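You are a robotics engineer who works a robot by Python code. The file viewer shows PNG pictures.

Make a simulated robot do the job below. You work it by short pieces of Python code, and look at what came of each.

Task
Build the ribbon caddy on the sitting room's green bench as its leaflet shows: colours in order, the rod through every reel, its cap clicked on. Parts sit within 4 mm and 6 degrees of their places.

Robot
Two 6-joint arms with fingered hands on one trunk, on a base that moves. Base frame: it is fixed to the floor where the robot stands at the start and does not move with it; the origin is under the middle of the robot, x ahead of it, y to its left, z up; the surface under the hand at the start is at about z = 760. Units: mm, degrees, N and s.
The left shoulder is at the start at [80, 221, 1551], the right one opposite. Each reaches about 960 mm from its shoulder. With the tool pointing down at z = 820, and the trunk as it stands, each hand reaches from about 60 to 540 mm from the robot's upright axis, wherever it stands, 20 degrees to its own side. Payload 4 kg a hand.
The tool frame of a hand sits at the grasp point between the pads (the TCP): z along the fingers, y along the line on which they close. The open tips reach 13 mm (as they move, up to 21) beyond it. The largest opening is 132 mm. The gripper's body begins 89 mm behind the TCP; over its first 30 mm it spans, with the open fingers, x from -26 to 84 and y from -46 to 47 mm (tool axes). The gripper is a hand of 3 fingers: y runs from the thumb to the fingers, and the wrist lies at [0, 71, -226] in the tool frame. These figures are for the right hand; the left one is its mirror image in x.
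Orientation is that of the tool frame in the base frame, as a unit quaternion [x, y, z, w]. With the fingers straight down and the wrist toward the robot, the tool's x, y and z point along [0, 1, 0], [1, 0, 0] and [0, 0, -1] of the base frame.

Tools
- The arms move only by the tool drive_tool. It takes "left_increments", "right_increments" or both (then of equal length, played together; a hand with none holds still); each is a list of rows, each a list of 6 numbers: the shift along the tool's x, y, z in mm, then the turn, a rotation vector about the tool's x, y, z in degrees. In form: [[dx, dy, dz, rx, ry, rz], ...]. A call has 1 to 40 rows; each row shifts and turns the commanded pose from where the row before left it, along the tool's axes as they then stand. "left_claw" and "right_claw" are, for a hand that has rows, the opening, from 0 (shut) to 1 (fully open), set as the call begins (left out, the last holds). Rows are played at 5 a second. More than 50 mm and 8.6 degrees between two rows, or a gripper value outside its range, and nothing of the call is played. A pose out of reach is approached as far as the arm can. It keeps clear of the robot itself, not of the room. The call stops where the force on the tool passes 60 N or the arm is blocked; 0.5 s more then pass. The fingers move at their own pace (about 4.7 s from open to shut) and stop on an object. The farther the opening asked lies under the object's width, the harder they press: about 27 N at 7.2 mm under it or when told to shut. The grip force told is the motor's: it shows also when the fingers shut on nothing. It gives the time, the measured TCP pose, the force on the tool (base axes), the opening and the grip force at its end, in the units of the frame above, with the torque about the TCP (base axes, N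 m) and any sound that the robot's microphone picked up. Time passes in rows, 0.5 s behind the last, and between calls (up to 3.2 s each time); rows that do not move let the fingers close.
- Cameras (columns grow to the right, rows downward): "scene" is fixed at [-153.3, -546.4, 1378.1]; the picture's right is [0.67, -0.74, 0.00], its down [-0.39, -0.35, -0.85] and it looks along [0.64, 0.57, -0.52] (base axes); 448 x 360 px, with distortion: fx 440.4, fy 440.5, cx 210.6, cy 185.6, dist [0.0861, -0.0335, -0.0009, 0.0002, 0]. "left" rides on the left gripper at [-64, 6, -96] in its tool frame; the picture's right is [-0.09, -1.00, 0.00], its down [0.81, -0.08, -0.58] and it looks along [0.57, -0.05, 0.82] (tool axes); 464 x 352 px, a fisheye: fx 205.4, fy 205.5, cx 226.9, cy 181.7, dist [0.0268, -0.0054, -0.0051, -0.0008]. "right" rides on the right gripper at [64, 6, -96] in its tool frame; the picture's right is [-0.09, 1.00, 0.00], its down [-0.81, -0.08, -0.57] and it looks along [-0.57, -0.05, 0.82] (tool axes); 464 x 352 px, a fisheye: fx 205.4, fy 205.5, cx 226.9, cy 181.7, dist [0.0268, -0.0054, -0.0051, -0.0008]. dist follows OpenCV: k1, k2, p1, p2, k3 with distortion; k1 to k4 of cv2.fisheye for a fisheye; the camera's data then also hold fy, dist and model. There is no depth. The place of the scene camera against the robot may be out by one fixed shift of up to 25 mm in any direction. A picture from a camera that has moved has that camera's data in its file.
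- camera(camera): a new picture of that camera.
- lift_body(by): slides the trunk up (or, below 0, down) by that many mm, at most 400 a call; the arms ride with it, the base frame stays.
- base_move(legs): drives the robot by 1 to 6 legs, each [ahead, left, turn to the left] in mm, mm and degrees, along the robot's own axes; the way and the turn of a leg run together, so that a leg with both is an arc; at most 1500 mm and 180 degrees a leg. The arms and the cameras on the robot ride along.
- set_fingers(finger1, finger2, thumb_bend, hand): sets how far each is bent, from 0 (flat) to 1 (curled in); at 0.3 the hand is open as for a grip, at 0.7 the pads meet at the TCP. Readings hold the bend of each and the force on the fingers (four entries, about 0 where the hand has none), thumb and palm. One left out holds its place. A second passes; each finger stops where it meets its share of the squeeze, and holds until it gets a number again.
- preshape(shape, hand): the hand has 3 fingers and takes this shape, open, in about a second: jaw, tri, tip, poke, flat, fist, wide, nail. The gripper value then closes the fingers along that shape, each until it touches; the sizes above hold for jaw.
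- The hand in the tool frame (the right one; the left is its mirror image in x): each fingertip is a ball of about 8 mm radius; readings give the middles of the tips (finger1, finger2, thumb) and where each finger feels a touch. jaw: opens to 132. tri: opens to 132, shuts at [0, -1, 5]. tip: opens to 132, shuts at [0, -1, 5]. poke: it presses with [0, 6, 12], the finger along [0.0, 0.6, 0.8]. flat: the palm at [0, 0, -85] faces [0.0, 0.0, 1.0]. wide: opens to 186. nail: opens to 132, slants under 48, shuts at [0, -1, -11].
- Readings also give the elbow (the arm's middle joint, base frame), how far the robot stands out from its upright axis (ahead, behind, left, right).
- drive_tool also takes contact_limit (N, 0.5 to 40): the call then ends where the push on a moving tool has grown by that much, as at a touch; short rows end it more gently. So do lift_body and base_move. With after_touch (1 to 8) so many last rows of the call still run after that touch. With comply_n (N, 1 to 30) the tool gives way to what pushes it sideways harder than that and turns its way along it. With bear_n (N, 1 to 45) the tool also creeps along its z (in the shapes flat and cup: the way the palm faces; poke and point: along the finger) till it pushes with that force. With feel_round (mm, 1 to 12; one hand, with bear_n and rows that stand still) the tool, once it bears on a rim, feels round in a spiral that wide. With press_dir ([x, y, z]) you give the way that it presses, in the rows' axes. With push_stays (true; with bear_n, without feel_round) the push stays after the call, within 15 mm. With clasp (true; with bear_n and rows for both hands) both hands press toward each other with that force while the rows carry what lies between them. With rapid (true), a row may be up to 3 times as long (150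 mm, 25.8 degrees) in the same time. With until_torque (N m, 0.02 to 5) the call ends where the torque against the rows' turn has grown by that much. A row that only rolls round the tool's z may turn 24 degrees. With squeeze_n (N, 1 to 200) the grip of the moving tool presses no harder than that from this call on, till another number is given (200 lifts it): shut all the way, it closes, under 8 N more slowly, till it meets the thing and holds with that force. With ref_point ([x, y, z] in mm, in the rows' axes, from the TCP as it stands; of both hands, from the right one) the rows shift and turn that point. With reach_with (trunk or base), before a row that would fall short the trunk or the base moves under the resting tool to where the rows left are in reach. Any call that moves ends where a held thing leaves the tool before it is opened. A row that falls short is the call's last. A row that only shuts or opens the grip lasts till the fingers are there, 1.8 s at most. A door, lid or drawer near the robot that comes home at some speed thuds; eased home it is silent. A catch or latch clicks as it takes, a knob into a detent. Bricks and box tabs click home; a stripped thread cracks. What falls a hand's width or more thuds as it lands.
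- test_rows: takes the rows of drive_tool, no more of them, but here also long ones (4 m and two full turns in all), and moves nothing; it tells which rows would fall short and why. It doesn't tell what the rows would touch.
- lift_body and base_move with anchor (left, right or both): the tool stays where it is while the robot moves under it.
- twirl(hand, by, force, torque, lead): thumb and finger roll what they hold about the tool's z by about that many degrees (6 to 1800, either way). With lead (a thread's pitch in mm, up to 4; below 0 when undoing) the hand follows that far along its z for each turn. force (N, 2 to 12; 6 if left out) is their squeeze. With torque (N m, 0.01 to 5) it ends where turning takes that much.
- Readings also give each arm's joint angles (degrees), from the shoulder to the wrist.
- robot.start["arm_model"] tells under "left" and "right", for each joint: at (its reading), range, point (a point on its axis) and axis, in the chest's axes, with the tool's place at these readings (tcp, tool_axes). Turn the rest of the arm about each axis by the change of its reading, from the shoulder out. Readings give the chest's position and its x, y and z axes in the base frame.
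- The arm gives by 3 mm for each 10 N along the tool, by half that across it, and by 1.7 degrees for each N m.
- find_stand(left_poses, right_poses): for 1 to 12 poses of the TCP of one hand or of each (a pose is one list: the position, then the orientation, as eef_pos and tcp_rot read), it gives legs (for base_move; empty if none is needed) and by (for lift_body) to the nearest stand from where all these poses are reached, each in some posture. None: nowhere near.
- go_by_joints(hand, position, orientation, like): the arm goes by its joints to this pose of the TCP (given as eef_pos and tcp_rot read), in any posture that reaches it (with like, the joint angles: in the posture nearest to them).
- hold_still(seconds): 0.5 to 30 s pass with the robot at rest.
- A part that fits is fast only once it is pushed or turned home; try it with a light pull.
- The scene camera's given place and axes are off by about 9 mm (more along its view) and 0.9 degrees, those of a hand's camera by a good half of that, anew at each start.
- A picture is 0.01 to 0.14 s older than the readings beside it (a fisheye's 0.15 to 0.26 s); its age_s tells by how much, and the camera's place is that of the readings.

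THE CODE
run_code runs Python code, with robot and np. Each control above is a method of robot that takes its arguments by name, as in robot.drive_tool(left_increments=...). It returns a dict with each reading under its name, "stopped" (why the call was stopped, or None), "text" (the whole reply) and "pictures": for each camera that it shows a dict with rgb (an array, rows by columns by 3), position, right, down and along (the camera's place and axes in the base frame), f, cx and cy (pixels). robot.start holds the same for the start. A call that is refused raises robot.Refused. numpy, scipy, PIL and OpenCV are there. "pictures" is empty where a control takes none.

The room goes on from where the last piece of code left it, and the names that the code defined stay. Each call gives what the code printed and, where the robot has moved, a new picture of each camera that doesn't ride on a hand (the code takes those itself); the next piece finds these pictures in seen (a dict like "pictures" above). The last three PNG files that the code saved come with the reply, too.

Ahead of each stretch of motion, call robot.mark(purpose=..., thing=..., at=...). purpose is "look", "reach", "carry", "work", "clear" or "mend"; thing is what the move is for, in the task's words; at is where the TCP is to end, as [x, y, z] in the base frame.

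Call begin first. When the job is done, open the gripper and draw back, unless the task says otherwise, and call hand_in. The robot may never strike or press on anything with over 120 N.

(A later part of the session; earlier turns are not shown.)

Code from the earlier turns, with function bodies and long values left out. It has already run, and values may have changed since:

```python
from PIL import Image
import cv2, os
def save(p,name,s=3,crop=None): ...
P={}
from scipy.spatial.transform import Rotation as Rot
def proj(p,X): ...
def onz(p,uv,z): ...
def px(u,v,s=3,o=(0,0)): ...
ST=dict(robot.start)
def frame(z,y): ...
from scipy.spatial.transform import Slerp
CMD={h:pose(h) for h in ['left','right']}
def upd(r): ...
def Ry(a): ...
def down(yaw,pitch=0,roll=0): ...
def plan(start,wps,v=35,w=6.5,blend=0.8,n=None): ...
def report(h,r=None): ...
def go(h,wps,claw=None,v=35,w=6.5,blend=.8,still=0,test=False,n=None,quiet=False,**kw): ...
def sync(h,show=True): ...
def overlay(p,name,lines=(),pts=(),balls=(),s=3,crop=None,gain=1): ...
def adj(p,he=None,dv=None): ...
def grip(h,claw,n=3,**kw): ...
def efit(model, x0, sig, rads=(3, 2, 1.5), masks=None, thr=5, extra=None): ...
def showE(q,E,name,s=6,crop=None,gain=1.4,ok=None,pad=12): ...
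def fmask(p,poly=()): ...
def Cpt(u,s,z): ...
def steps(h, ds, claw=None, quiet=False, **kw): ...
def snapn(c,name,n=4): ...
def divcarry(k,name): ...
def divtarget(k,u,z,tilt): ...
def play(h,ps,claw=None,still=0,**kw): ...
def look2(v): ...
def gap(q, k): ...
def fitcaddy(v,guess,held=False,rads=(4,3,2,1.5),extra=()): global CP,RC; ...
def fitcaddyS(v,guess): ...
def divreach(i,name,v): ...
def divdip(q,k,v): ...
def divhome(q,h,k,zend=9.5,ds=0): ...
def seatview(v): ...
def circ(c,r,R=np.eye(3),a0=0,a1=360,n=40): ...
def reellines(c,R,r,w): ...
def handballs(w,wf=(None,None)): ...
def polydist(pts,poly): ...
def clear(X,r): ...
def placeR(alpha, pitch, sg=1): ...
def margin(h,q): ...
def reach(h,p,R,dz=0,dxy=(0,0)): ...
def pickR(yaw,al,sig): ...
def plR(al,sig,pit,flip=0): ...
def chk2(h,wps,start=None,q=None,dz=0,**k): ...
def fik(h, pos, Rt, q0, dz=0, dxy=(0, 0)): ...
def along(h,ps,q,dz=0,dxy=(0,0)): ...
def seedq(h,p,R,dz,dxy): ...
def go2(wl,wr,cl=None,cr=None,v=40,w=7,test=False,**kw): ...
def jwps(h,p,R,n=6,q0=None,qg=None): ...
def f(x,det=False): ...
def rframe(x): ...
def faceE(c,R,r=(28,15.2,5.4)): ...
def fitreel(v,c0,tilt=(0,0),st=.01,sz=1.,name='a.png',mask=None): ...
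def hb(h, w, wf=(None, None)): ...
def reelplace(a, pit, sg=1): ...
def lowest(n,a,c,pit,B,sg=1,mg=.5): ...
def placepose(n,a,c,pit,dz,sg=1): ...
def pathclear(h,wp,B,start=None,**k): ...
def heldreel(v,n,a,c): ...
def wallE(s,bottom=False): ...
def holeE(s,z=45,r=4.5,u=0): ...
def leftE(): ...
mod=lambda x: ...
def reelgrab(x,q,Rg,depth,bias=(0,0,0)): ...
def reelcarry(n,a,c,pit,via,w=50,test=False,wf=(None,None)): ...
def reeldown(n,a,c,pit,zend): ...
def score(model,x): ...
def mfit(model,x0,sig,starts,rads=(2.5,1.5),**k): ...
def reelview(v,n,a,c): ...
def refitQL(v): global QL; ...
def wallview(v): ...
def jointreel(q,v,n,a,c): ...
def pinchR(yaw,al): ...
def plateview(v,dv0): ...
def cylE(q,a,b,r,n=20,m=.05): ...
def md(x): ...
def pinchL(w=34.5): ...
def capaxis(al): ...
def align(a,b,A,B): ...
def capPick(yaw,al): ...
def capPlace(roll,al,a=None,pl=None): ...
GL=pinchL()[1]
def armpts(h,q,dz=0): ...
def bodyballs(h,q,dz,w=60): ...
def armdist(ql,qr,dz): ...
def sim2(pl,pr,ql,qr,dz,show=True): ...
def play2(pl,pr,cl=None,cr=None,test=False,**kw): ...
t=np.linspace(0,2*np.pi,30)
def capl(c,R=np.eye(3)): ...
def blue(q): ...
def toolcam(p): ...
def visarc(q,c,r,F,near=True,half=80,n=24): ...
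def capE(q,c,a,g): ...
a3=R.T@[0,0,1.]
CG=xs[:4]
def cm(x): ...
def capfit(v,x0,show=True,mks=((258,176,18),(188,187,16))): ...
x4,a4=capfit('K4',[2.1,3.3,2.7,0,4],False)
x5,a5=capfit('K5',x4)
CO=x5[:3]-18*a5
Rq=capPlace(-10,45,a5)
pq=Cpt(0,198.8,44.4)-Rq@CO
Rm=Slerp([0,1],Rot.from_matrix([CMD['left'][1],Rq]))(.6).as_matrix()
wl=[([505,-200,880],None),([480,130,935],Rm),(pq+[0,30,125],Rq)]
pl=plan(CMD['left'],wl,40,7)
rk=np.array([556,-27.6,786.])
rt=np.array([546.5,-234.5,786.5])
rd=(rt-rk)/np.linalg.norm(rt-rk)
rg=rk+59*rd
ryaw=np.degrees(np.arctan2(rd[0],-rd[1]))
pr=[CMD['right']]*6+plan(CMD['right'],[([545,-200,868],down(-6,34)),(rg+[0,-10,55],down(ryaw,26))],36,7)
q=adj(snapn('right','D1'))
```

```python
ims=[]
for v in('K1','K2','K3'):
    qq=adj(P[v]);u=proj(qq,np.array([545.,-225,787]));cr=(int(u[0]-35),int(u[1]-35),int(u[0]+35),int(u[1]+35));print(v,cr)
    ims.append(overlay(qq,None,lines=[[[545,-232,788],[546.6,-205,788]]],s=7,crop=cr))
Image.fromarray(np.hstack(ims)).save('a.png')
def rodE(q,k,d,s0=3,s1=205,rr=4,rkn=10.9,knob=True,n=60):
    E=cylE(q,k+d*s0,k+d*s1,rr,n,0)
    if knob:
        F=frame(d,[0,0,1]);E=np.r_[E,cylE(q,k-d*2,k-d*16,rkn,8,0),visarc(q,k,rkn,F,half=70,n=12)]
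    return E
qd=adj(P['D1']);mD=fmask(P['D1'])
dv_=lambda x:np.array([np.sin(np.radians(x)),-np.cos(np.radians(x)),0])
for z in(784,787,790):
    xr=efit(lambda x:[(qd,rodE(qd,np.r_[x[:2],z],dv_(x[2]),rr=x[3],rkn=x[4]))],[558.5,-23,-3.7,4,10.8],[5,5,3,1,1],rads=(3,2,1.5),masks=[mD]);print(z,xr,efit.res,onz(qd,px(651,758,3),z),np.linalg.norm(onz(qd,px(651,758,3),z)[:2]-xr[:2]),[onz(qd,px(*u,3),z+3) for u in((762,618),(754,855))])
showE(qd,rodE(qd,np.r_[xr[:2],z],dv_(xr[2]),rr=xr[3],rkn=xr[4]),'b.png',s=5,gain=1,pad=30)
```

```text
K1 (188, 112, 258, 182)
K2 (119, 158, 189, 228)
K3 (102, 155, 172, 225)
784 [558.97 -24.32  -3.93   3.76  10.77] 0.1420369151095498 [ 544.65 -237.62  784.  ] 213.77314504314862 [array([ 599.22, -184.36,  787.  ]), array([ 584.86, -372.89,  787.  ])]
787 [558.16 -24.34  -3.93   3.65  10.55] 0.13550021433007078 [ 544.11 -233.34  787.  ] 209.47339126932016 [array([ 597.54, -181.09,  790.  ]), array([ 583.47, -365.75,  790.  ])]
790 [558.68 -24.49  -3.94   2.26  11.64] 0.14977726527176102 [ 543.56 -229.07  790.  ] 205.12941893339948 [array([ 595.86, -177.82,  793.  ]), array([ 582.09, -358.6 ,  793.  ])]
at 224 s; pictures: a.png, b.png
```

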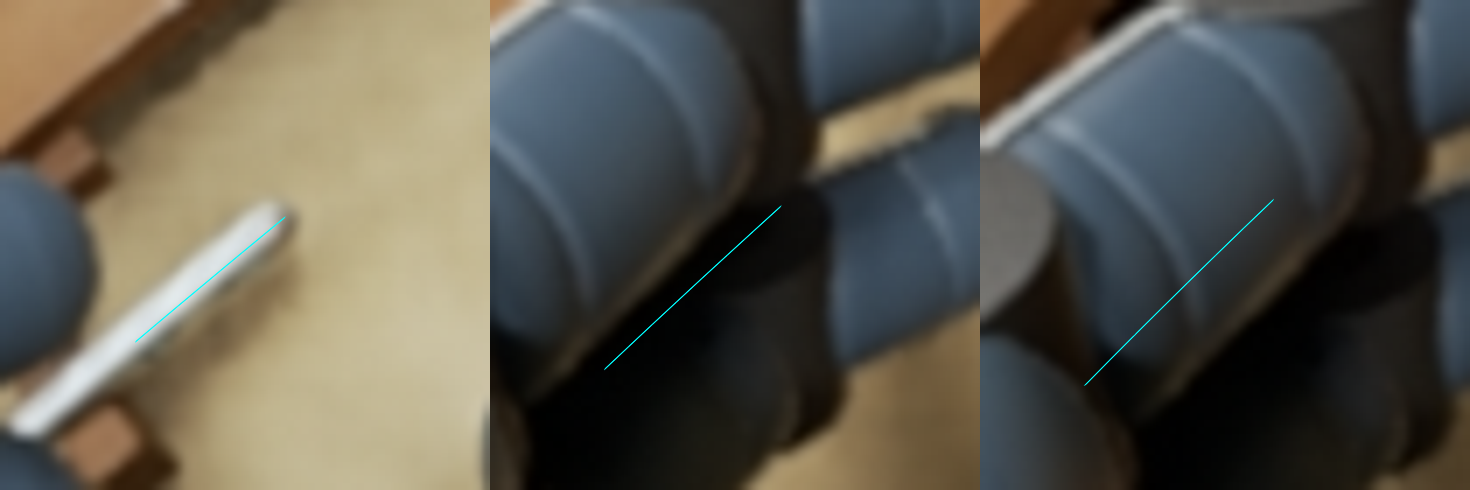

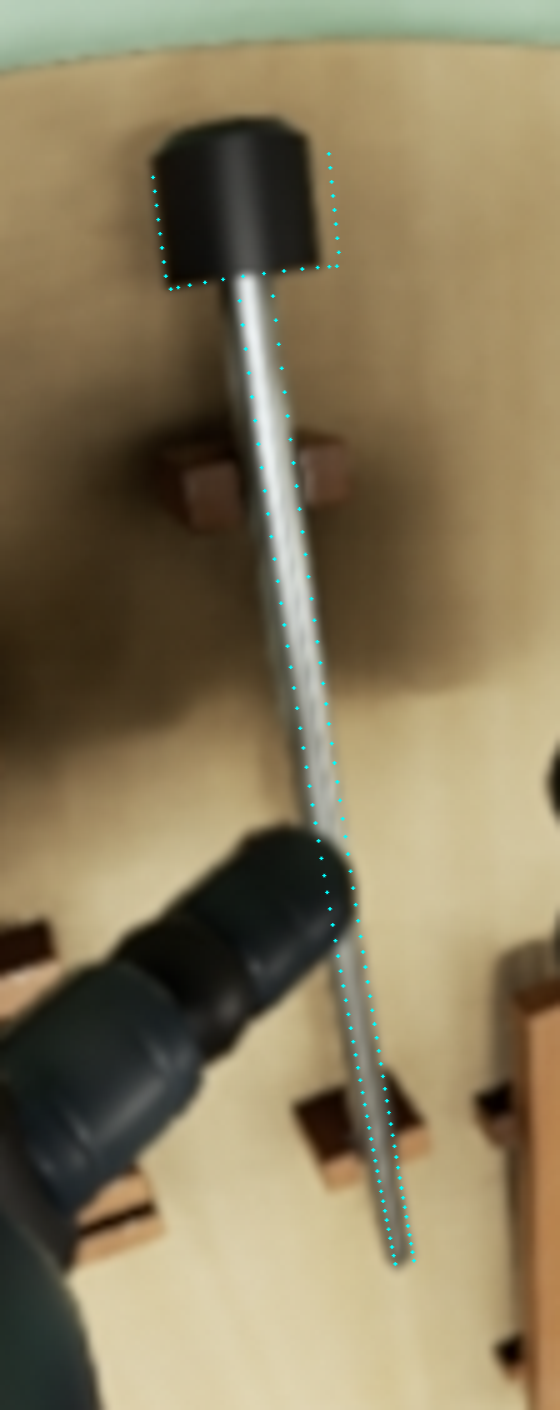

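```python
rk=np.array([558.43,-24.33,786.]);ryaw=-3.93;rd=dv_(ryaw);rg=rk+58*rd;Rr=down(ryaw,17)
off=P['D1']['cmd'][0]-qd['T'][0];print(off)
pg=rg-Rr@[0,-.6,5.2]+off*.6
robot.mark(purpose='reach',thing='rod',at=[float(x) for x in pg])
r=go('right',[(pg-Rr[:,2]*17,Rr)],v=20)
qd2=adj(snapn('right','D2'));mD=fmask(P['D2'])
xr=efit(lambda x:[(qd2,rodE(qd2,np.r_[x[:2],786],dv_(x[2]),rr=x[3],rkn=x[4]))],[558.4,-24.3,-3.9,3.8,10.7],[5,5,3,1,1],rads=(2,1.5),masks=[mD]);print(xr,efit.res,P['D2']['cmd'][0]-qd2['T'][0])
showE(qd2,rodE(qd2,np.r_[xr[:2],786],dv_(xr[2]),rr=xr[3],rkn=xr[4]),'b.png',s=4,gain=1,pad=70)
s_=snapn('scene','S226');qs=adj(s_);o,R=qd2['T']
overlay(qs,'c.png',lines=[[rk,rk+211*rd]],balls=[(o+R@np.array(f),7) for f in ST['right_fingertips']],s=12,crop=(230,185,330,255))
```

```text
[ 0.14 -0.41  0.15]
right t 225.2 pos [548.4 -82.4 807.9] err [-0.24 -0.36  0.41] rerr [ 0.05 -0.26  0.25] F [-0.2, -0.3, -1.6] T [-0.01, 0.01, 0.02] w 23.5 g 0.0 ff [0.0, 0.0, 0.1, 0.1, 0.0, 0.0] stop None
   > left_touch: [-, [8.8, 10.1, 6.8], [3.3, -10.9, 6.0]]
   > right joints allow a turn about the tool's z of: [150.0, -200.0]
[558.7  -24.01  -4.01   3.69  10.52] 0.2413497097204821 [ 0.23 -0.1  -0.05]
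at 225 s; pictures: scene, b.png, c.png
```

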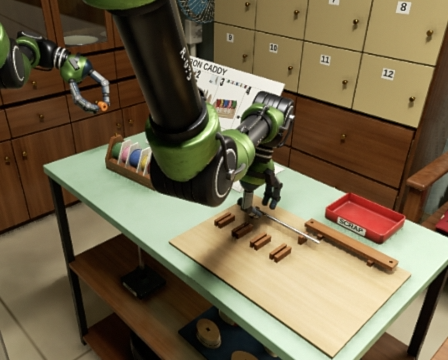

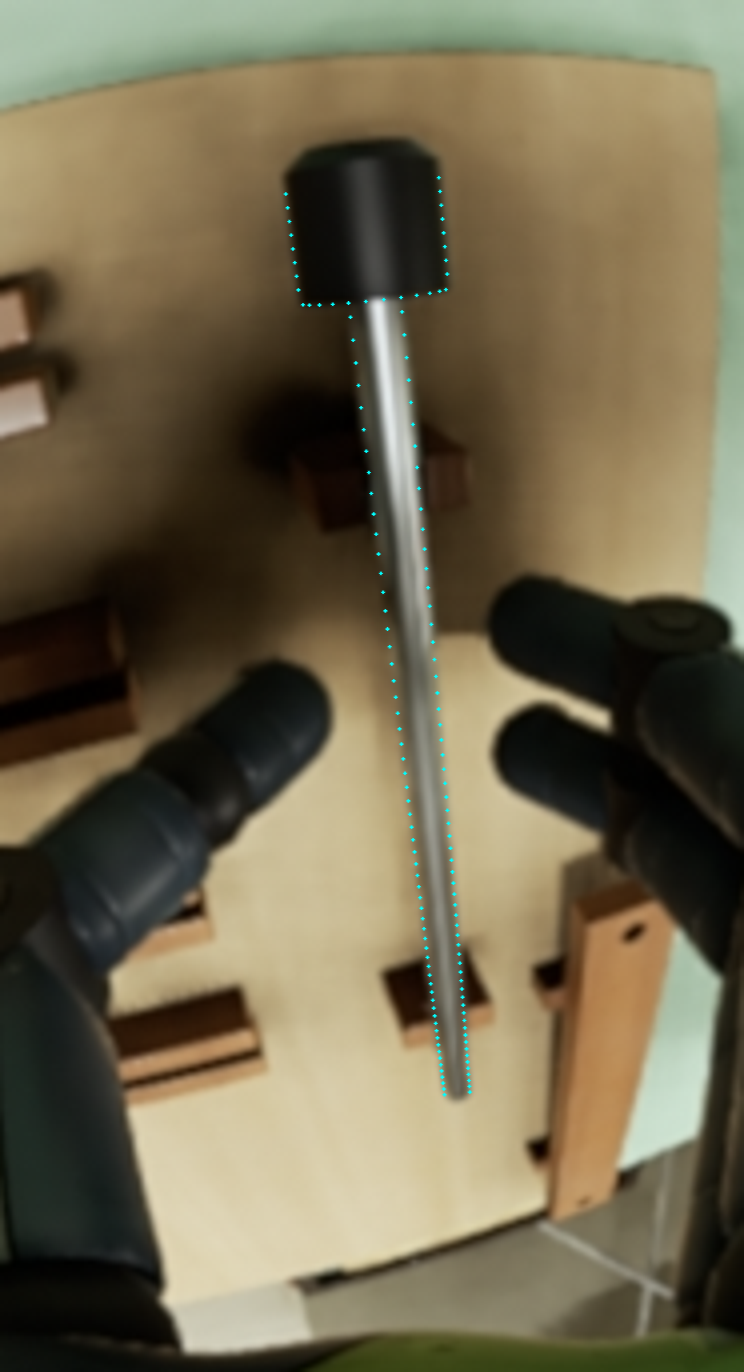

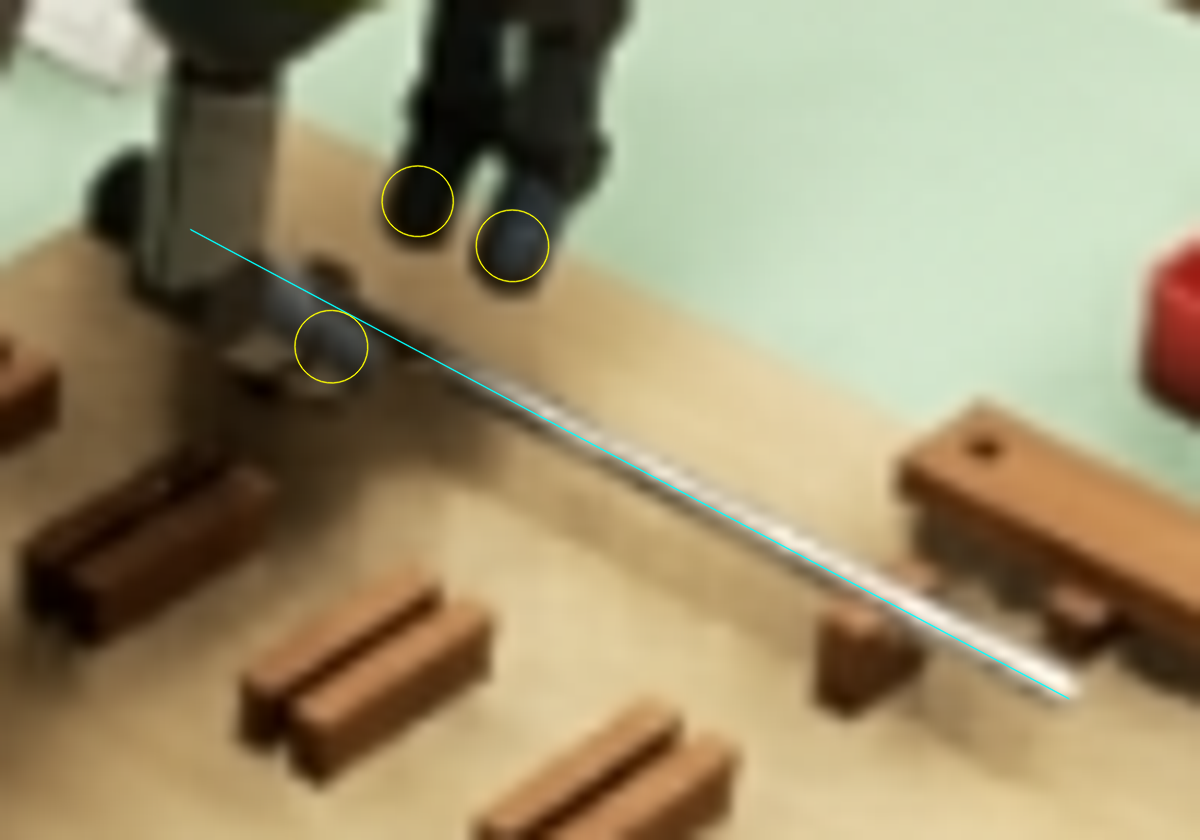

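```python
rk=np.array([558.4,-24.1,787.]);ryaw=-4.0;rd=dv_(ryaw);rg=rk+58*rd
pg=rg-Rr@[0,-.6,5.2]+[.15,0,0];d=pg-CMD['right'][0];print(d)
r=steps('right',[d*.5,d*.35,d*.15],contact_limit=3)
if not r['stopped']:
    snapn('right','D3');snapn('scene','S227')
    r=grip('right',0,n=2,squeeze_n=20)
    save(snapn('right','D4'),'a.png',3)
```

```text
[  4.92   0.14 -15.35]
right t 226.3 pos [552.5 -82.  791.1] err [-1.06 -0.11 -1.05] rerr [ 0.05 -0.26  0.25] F [-0.4, -0.3, 0.6] T [0.01, -0.02, 0.0] w 23.5 g 0.1 ff [0.1, 0.0, 0.1, 0.0, 0.0, 0.1] stop None
   > left_touch: [-, [9.2, 9.8, 6.4], [3.4, -11.1, 5.5]]
   > right joints allow a turn about the tool's z of: [150.0, -200.0]
right t 227.8 pos [552.4 -82.  790.7] err [-1.16 -0.11 -1.45] rerr [ 0.05 -0.26  0.25] F [0.4, -0.6, 0.4] T [0.0, 0.01, -0.01] w 4.6 g 19.9 ff [9.6, 9.2, 0.1, 0.0, 19.5, 0.0] stop None
   > left_mean force: [0.09, -0.06, -0.12]
   > left_touch: [-, [8.4, 10.8, 7.0], [2.8, -11.6, 5.7]]
   > right_mean force: [0.17, 0.05, 0.06]
   > right_touch: [[11.7, 3.7, 4.3], [-11.4, 3.6, 4.0], [0.2, -3.8, 4.4]]
   > right joints allow a turn about the tool's z of: [150.0, -200.0]
  tips [[11.5, 8.7, 4.4], [-12.3, 9.1, 5.0], [0.6, -10.0, 2.4]]
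at 228 s; pictures: scene, a.png
```

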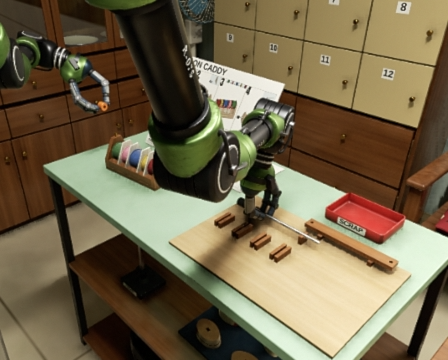

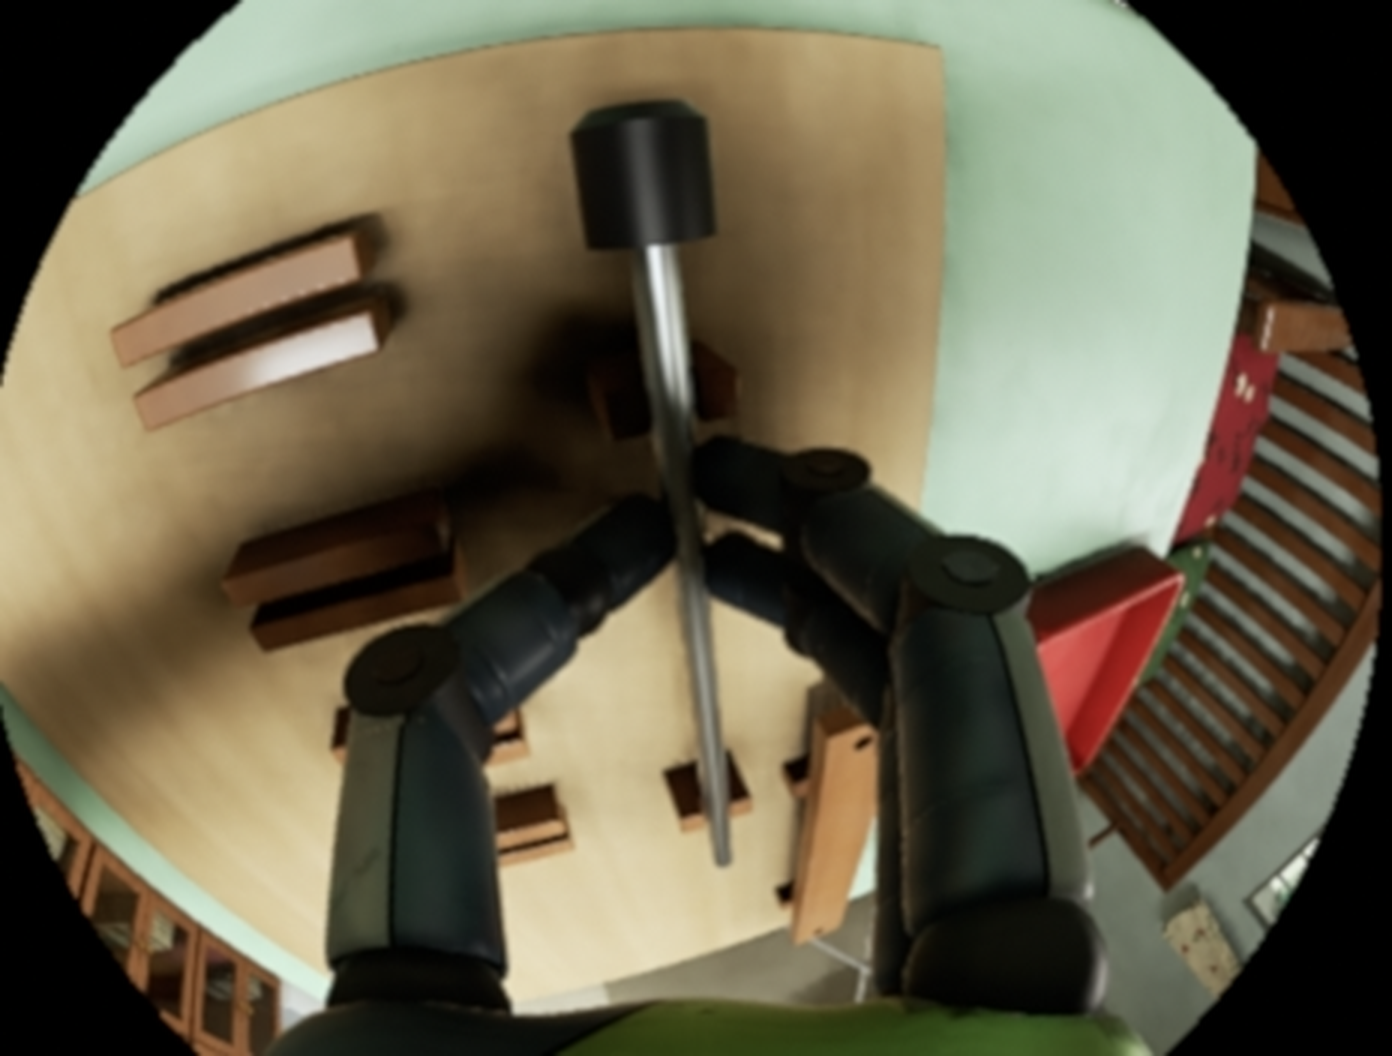

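```python
def rodT(x):  # tool frame: knob face x, y at x=0, z at x=0, yaw, pitch(deg, tip down +), length
    d=np.array([-1,np.tan(np.radians(x[3])),np.tan(np.radians(x[4]))]);d/=np.linalg.norm(d);k=np.array([0,x[1],x[2]])-d*x[0];return k,d
def rodlines(k,d,L):
    F=frame(d,[0,1,0]);return [k+s*d+np.c_[r*np.cos(t),r*np.sin(t),0*t]@F.T for s,r in((0,10.5),(-19,10.5),(L-3,3.8),(L,2.2))]
o,R=adj(P['D3'])['T'];k3=R.T@(rk-o);d3=R.T@rd;print(k3,d3)
ims=[np.hstack([overlay(toolcam(P[v]),None,lines=ln,s=12,crop=(222,250,260,300)) for v,ln in(('D3',()),('D4',()),('D4',rodlines(k3,d3,209)))]),np.hstack([overlay(toolcam(P[v]),None,lines=ln,s=8,crop=(186,28,243,92)) for v,ln in(('D3',()),('D4',()),('D4',rodlines(k3,d3,209)))])]
Image.fromarray(np.vstack(ims)).save('a.png')
qs=adj(P['S227'])
def vis(X,h,q,dz):
    B=bodyballs(h,q,dz,8);v=X-qs['position'];L=np.linalg.norm(v);v/=L;w=B[:,:3]-qs['position'];s=np.clip(w@v,0,L);return (np.linalg.norm(w-s[:,None]*v,axis=1)-B[:,3]).min()
for dz in(0,-70,-100):
  for p2 in(-25,-10,0,10):
    out=[]
    for s in(-170,-24):
        Ri=down(183.2,p2);q,e=fik('right',Cpt(0,s,48),Ri,[-45,25,0,70,-30,-63,-127],dz);out+=[round(margin('right',q)),round(vis(Cpt(0,0,44),'right',q,dz)),round(vis(Cpt(0,205,44),'right',q,dz))]
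    print(dz,p2,out)
```

```text
[58.06  0.42  5.41] [-1. -0. -0.]
0 -25 [61, -42, -37, 36, 3, -47]
0 -10 [40, -50, -21, 35, -8, -21]
0 0 [31, -56, -12, 30, -5, 9]
0 10 [26, -35, 8, 19, -4, 52]
-70 -25 [48, -44, -39, 52, -5, -47]
-70 -10 [32, -38, -33, 49, -12, -33]
-70 0 [26, -39, -22, 42, -18, -24]
-70 10 [22, -54, -6, 38, -4, -4]
-100 -25 [44, -48, -42, 52, -8, -48]
-100 -10 [30, -34, -30, 45, -14, -35]
-100 0 [24, -35, -22, 40, -23, -28]
-100 10 [21, -51, -13, 36, -24, -11]
at 228 s; pictures: a.png
```

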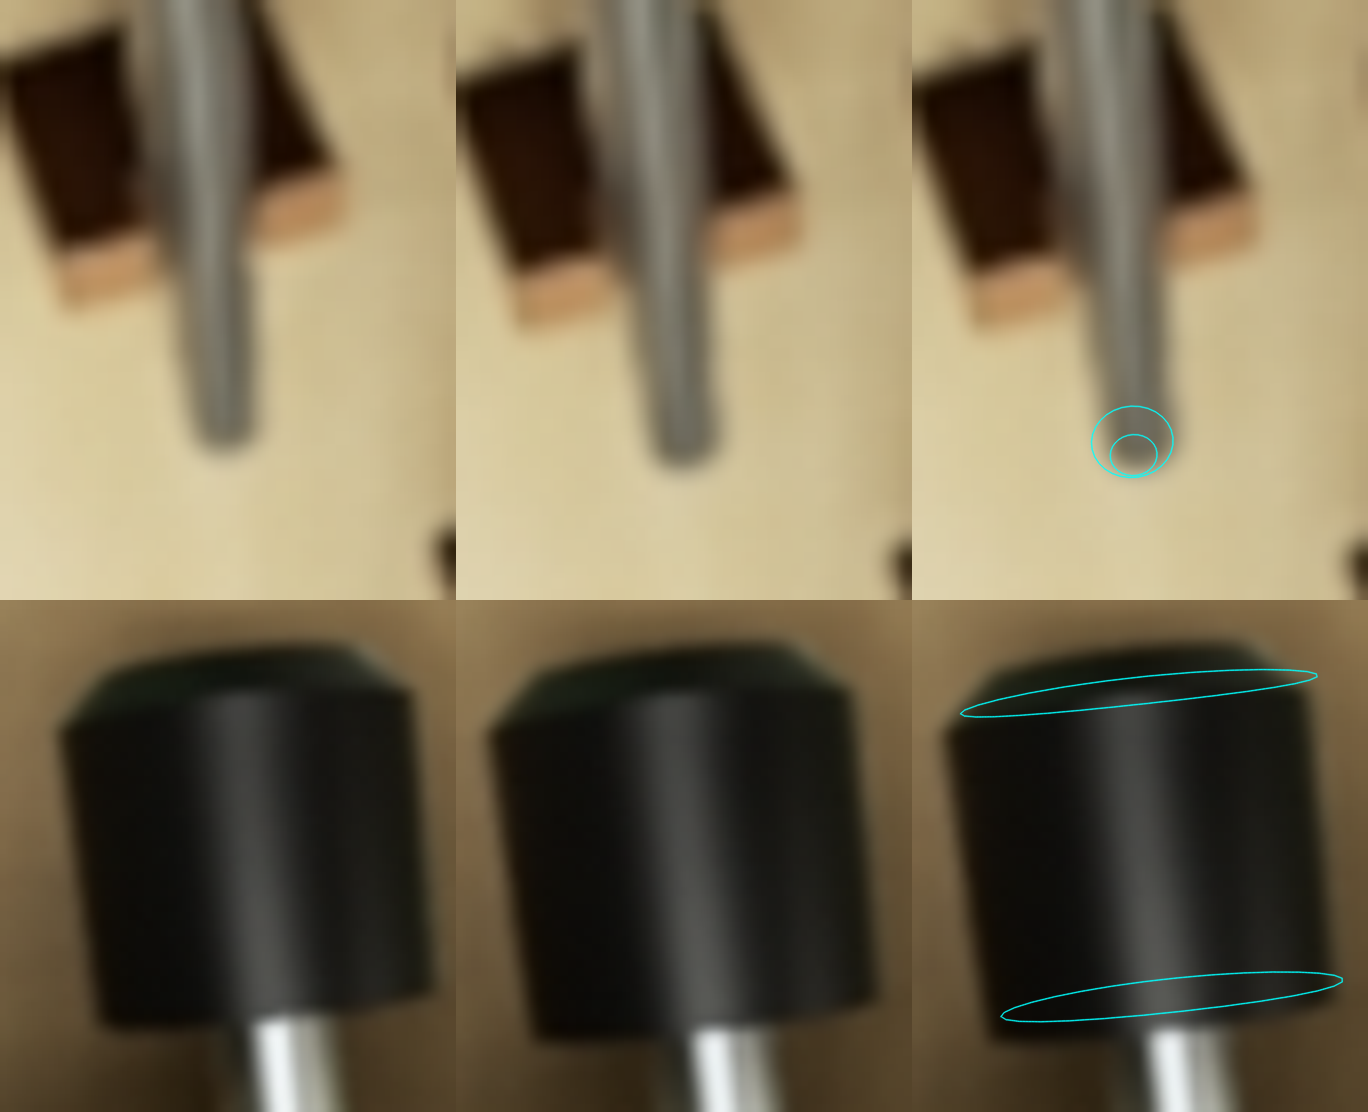

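```python
Ri=down(183.2,-10);p0=CMD['right'][0]
wr=[(p0+[0,0,28],down(ryaw,20),10),([535,-78,852],Ry(-29)@down(12)),([495,-40,880],Ry(-27)@down(90)),(Cpt(0,-178,48+90+6)+[1,1,1],Ri)]
pr=plan(CMD['right'],wr,30,7);print(len(pr),along('right',pr,ST['right_joint angles']))
print(np.round([p+R@[-153,0,4] for p,R in pr[::2]]).astype(int).tolist())
assert along('right',pr,ST['right_joint angles'])[1]>2
robot.mark(purpose='carry',thing='rod',at=[float(x) for x in Cpt(0,-160,48.5)])
r=go('right',wr,v=30,w=7)
snapn('right','D5');save(P['D5'],'b.png',3)
Image.fromarray(np.vstack([np.hstack([overlay(toolcam(P[v]),None,s=12,crop=(222,250,260,300)) for v in('D4','D5')]),np.hstack([overlay(toolcam(P[v]),None,s=8,crop=(186,28,243,92)) for v in('D4','D5')])])).save('a.png')
```

```text
32 (array([ -36.85,    7.6 ,    0.  ,   96.89,  -28.41,  -62.82, -142.88]), np.float64(1.357582822583808))
[[544, -235, 792], [545, -235, 809], [554, -233, 838], [573, -222, 870], [596, -201, 892], [615, -171, 910], [628, -136, 925], [635, -95, 937], [635, -51, 944], [636, -4, 945], [633, 43, 941], [622, 87, 934], [604, 126, 927], [580, 158, 918], [553, 181, 909], [527, 195, 902]]
Traceback (most recent call last):
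  File "code107", line 5, in <module>
    assert along('right',pr,ST['right_joint angles'])[1]>2
           ^^^^^^^^^^^^^^^^^^^^^^^^^^^^^^^^^^^^^^^^^^^^^^^
AssertionError
at 228 s; pictures: none, as the robot has not moved
```

```python
res=[]
for pa in(28,34):
  for pb in(-10,5,20):
    for tl in(0,8,15):
      for X in([510,-30,865],[530,-20,865]):
        wr=[(p0+[0,0,28],down(ryaw,22),10),([545,-72,842],down(15,pa)),(X,Ry(-tl)@down(90,pb)),(Cpt(0,-178,48+90+6)+[1,1,1],Ri)]
        pr=plan(CMD['right'],wr,30,7);T=np.array([p+R@[-153,0,4] for p,R in pr]);lf=np.where(T[:,1]>20,655-(T[:,1]-45)*.08+(T[:,2]-760)*.5-T[:,0],999).min()
        res.append((round(float(along('right',pr,ST['right_joint angles'])[1]),1),pa,pb,tl,X[0],round(lf)))
print(sorted(res,reverse=True))
```

```text
[(6.3, 34, 20, 15, 530, 57), (6.3, 34, 20, 15, 510, 79), (6.3, 34, 20, 8, 530, 46), (6.3, 34, 20, 8, 510, 68), (6.3, 34, 20, 0, 530, 35), (6.3, 34, 5, 15, 530, 57), (6.1, 34, 20, 0, 510, 58), (5.9, 34, 5, 15, 510, 74), (5.6, 28, 20, 15, 530, 61), (5.6, 28, 20, 15, 510, 78), (5.2, 28, 20, 8, 530, 50), (5.0, 28, 20, 8, 510, 67), (4.1, 34, 5, 8, 530, 47), (3.8, 28, 20, 0, 530, 36), (3.4, 34, 5, 8, 510, 63), (3.4, 28, 20, 0, 510, 59), (3.3, 28, 5, 15, 530, 56), (2.8, 28, 5, 15, 510, 74), (1.7, 28, 5, 8, 530, 46), (1.4, 34, 5, 0, 530, 36), (1.1, 28, 5, 8, 510, 63), (0.7, 34, -10, 15, 530, 53), (0.5, 34, 5, 0, 510, 53), (-0.2, 34, -10, 15, 510, 70), (-0.4, 28, 5, 0, 530, 32), (-1.1, 28, 5, 0, 510, 54), (-1.2, 34, -10, 8, 530, 44), (-1.2, 28, -10, 15, 530, 54), (-2.0, 28, -10, 15, 510, 70), (-2.2, 34, -10, 8, 510, 60), (-2.8, 28, -10, 8, 530, 43), (-3.1, 34, -10, 0, 530, 34), (-3.6, 28, -10, 8, 510, 60), (-4.2, 34, -10, 0, 510, 51), (-4.4, 28, -10, 0, 530, 33), (-5.4, 28, -10, 0, 510, 50)]
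at 228 s; pictures: none, as the robot has not moved
```

```python
wr=[(p0+[0,0,28],down(ryaw,22),10),([545,-72,842],down(15,34)),([510,-30,865],down(90,20)),(Cpt(0,-178,48+90+6)+[1,1,1],Ri)]
robot.mark(purpose='carry',thing='rod',at=[float(x) for x in Cpt(0,-160,48.5)])
r=go('right',wr,v=30,w=7)
snapn('right','D5');save(P['D5'],'b.png',3)
Image.fromarray(np.vstack([np.hstack([overlay(toolcam(P[v]),None,s=12,crop=(222,250,260,300)) for v in('D4','D5')]),np.hstack([overlay(toolcam(P[v]),None,s=8,crop=(186,28,243,92)) for v in('D4','D5')])])).save('a.png')
save(snapn('scene','S235'),'c.png',3)
```

```text
right t 235.0 pos [529.   44.5 905.6] err [-1.3   0.72  0.6 ] rerr [-0.05 -0.31  0.21] F [0.6, -0.2, -1.5] T [0.03, -0.03, 0.02] w 5.6 g 20.0 ff [9.1, 9.5, 0.0, 0.0, 18.4, 0.0] stop None
   > left_touch: [-, [9.1, 9.4, 7.6], [3.6, -11.4, 6.0]]
   > right_touch: [[11.1, 4.7, 3.0], [-10.6, 3.6, 4.7], [0.0, -4.1, 3.7]]
   > right joints allow a turn about the tool's z of: [90.0, -20.0]
at 235 s; pictures: scene, b.png, a.png, c.png
```

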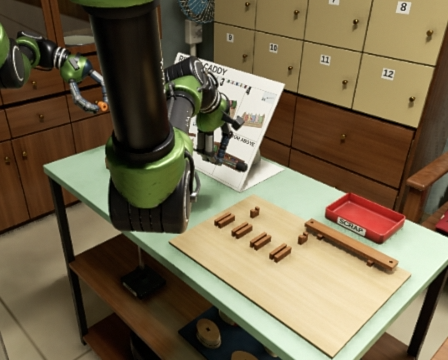

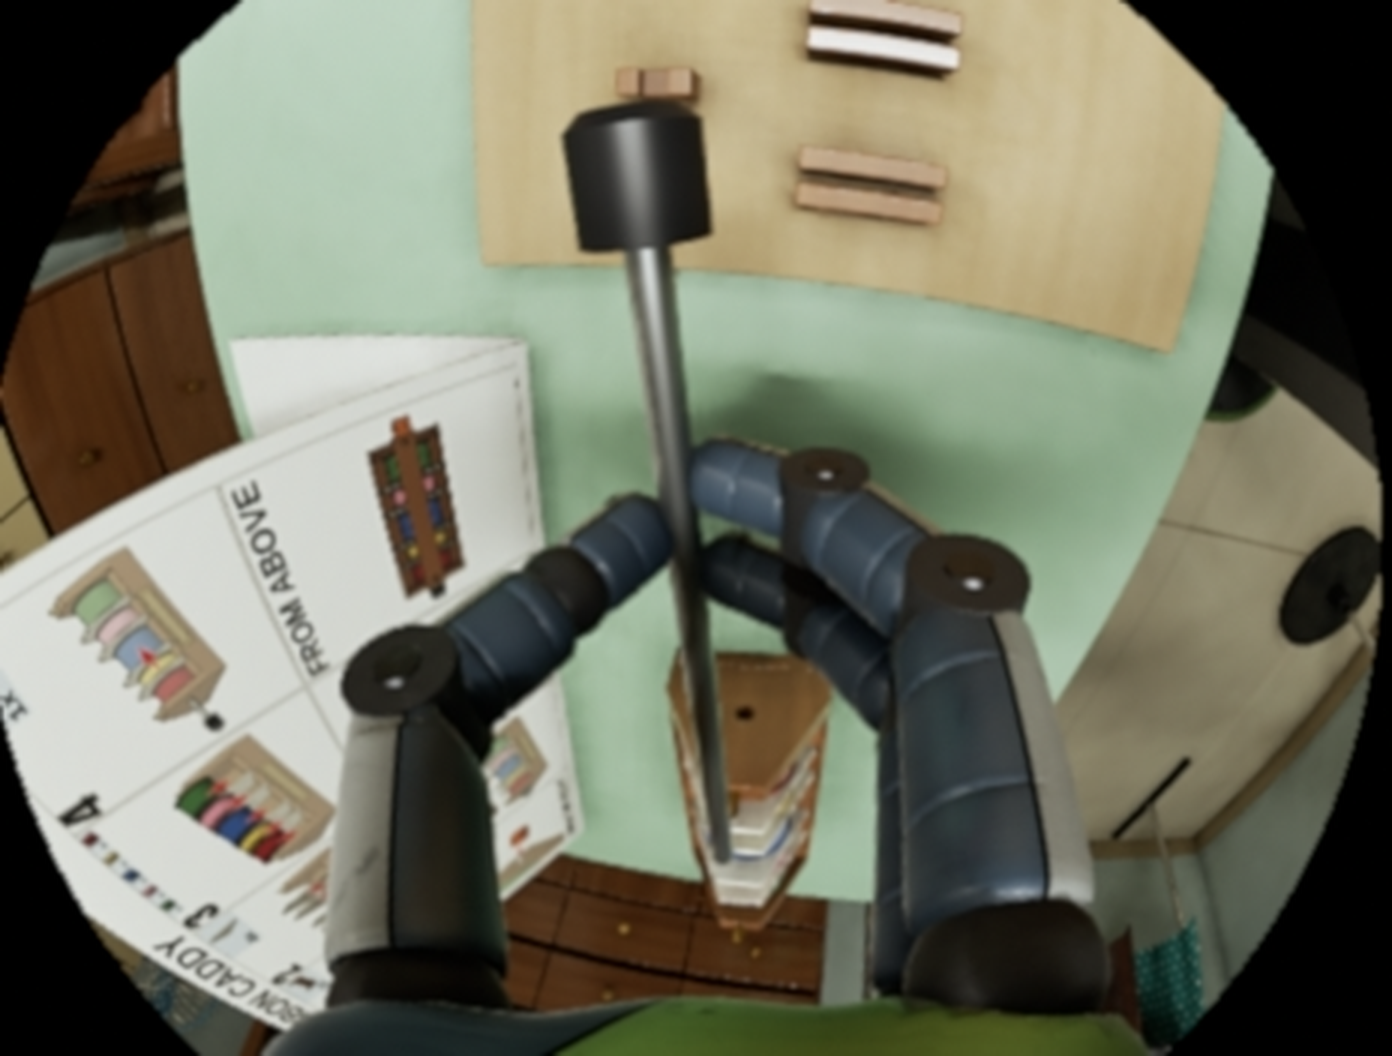

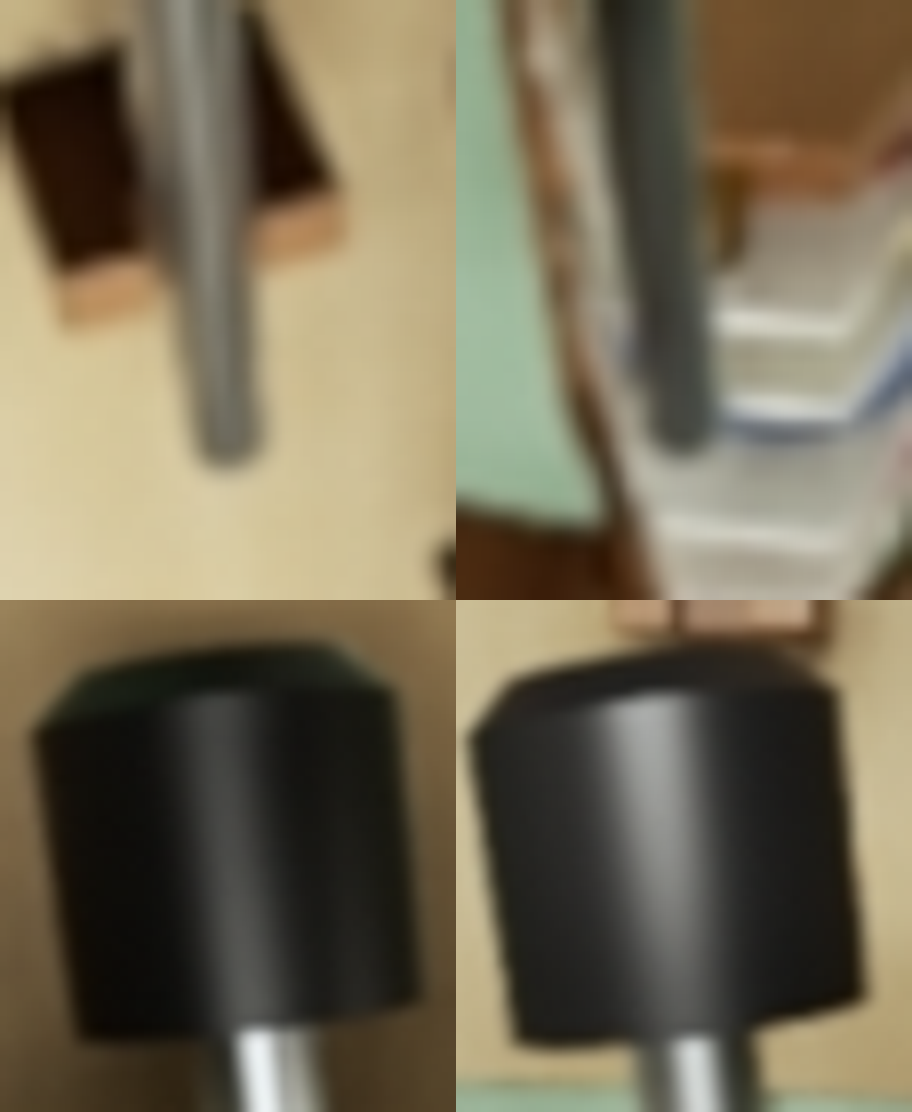

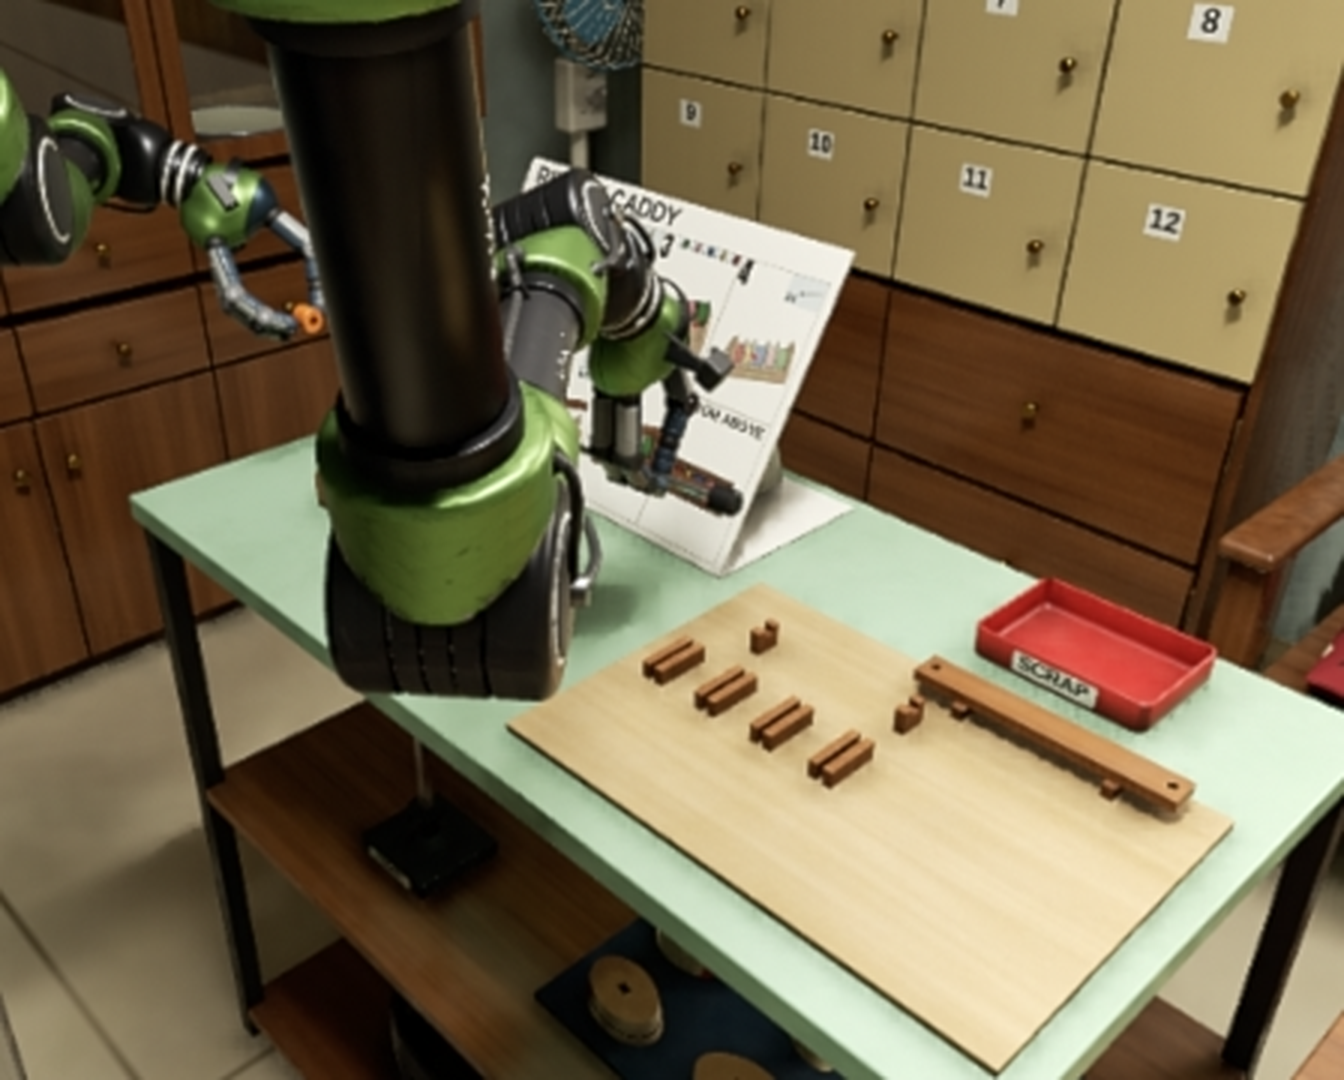

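```python
c0l,c0r=CMD['left'],CMD['right']
r=upd(robot.lift_body(by=-90));print(ST['chest position'],r['stopped']);sync('left');sync('right');print(CMD['left'][0]-c0l[0],CMD['right'][0]-c0r[0]);report('left');report('right',r)
snapn('right','D6');save(P['D6'],'b.png',3);save(snapn('left','K7'),'c.png',2.5)
overlay(adj(P['D6']),'a.png',s=10,crop=(185,230,300,335),gain=1.3)
```

```text
[3.7, 2.4, 1343.3] None
sync [-1.19 -1.24 -0.04] [-0.   -0.01 -0.12] rms 0.2440889742905799
sync [-1.03 -0.93 -0.39] [-0.02  0.11  0.04] rms 0.2438619296144307
[ -0.24   0.05 -90.38] [ -1.53   0.49 -89.99]
left t 236.6 pos [510.1 471.7 840.6] err [1.19 1.24 0.04] rerr [0.   0.01 0.12] F [0.3, -1.2, -0.2] T [0.0, 0.01, 0.0] w 25.8 g 6.0 ff [0.0, 6.1, 0.1, 0.1, 6.1, 0.1] stop None
right t 236.6 pos [529.8  45.2 815.4] err [1.03 0.93 0.39] rerr [ 0.02 -0.11 -0.04] F [0.2, 0.8, -0.5] T [0.02, 0.0, 0.03] w 5.6 g 20.2 ff [9.1, 9.4, 0.1, 0.1, 18.5, 0.1] stop None
   > left_touch: [-, [9.3, 10.0, 7.6], [2.7, -11.1, 6.6]]
   > right_touch: [[11.5, 4.2, 3.8], [-11.8, 4.7, 4.3], [0.0, -4.0, 3.2]]
at 237 s; pictures: scene, b.png, c.png, a.png
```

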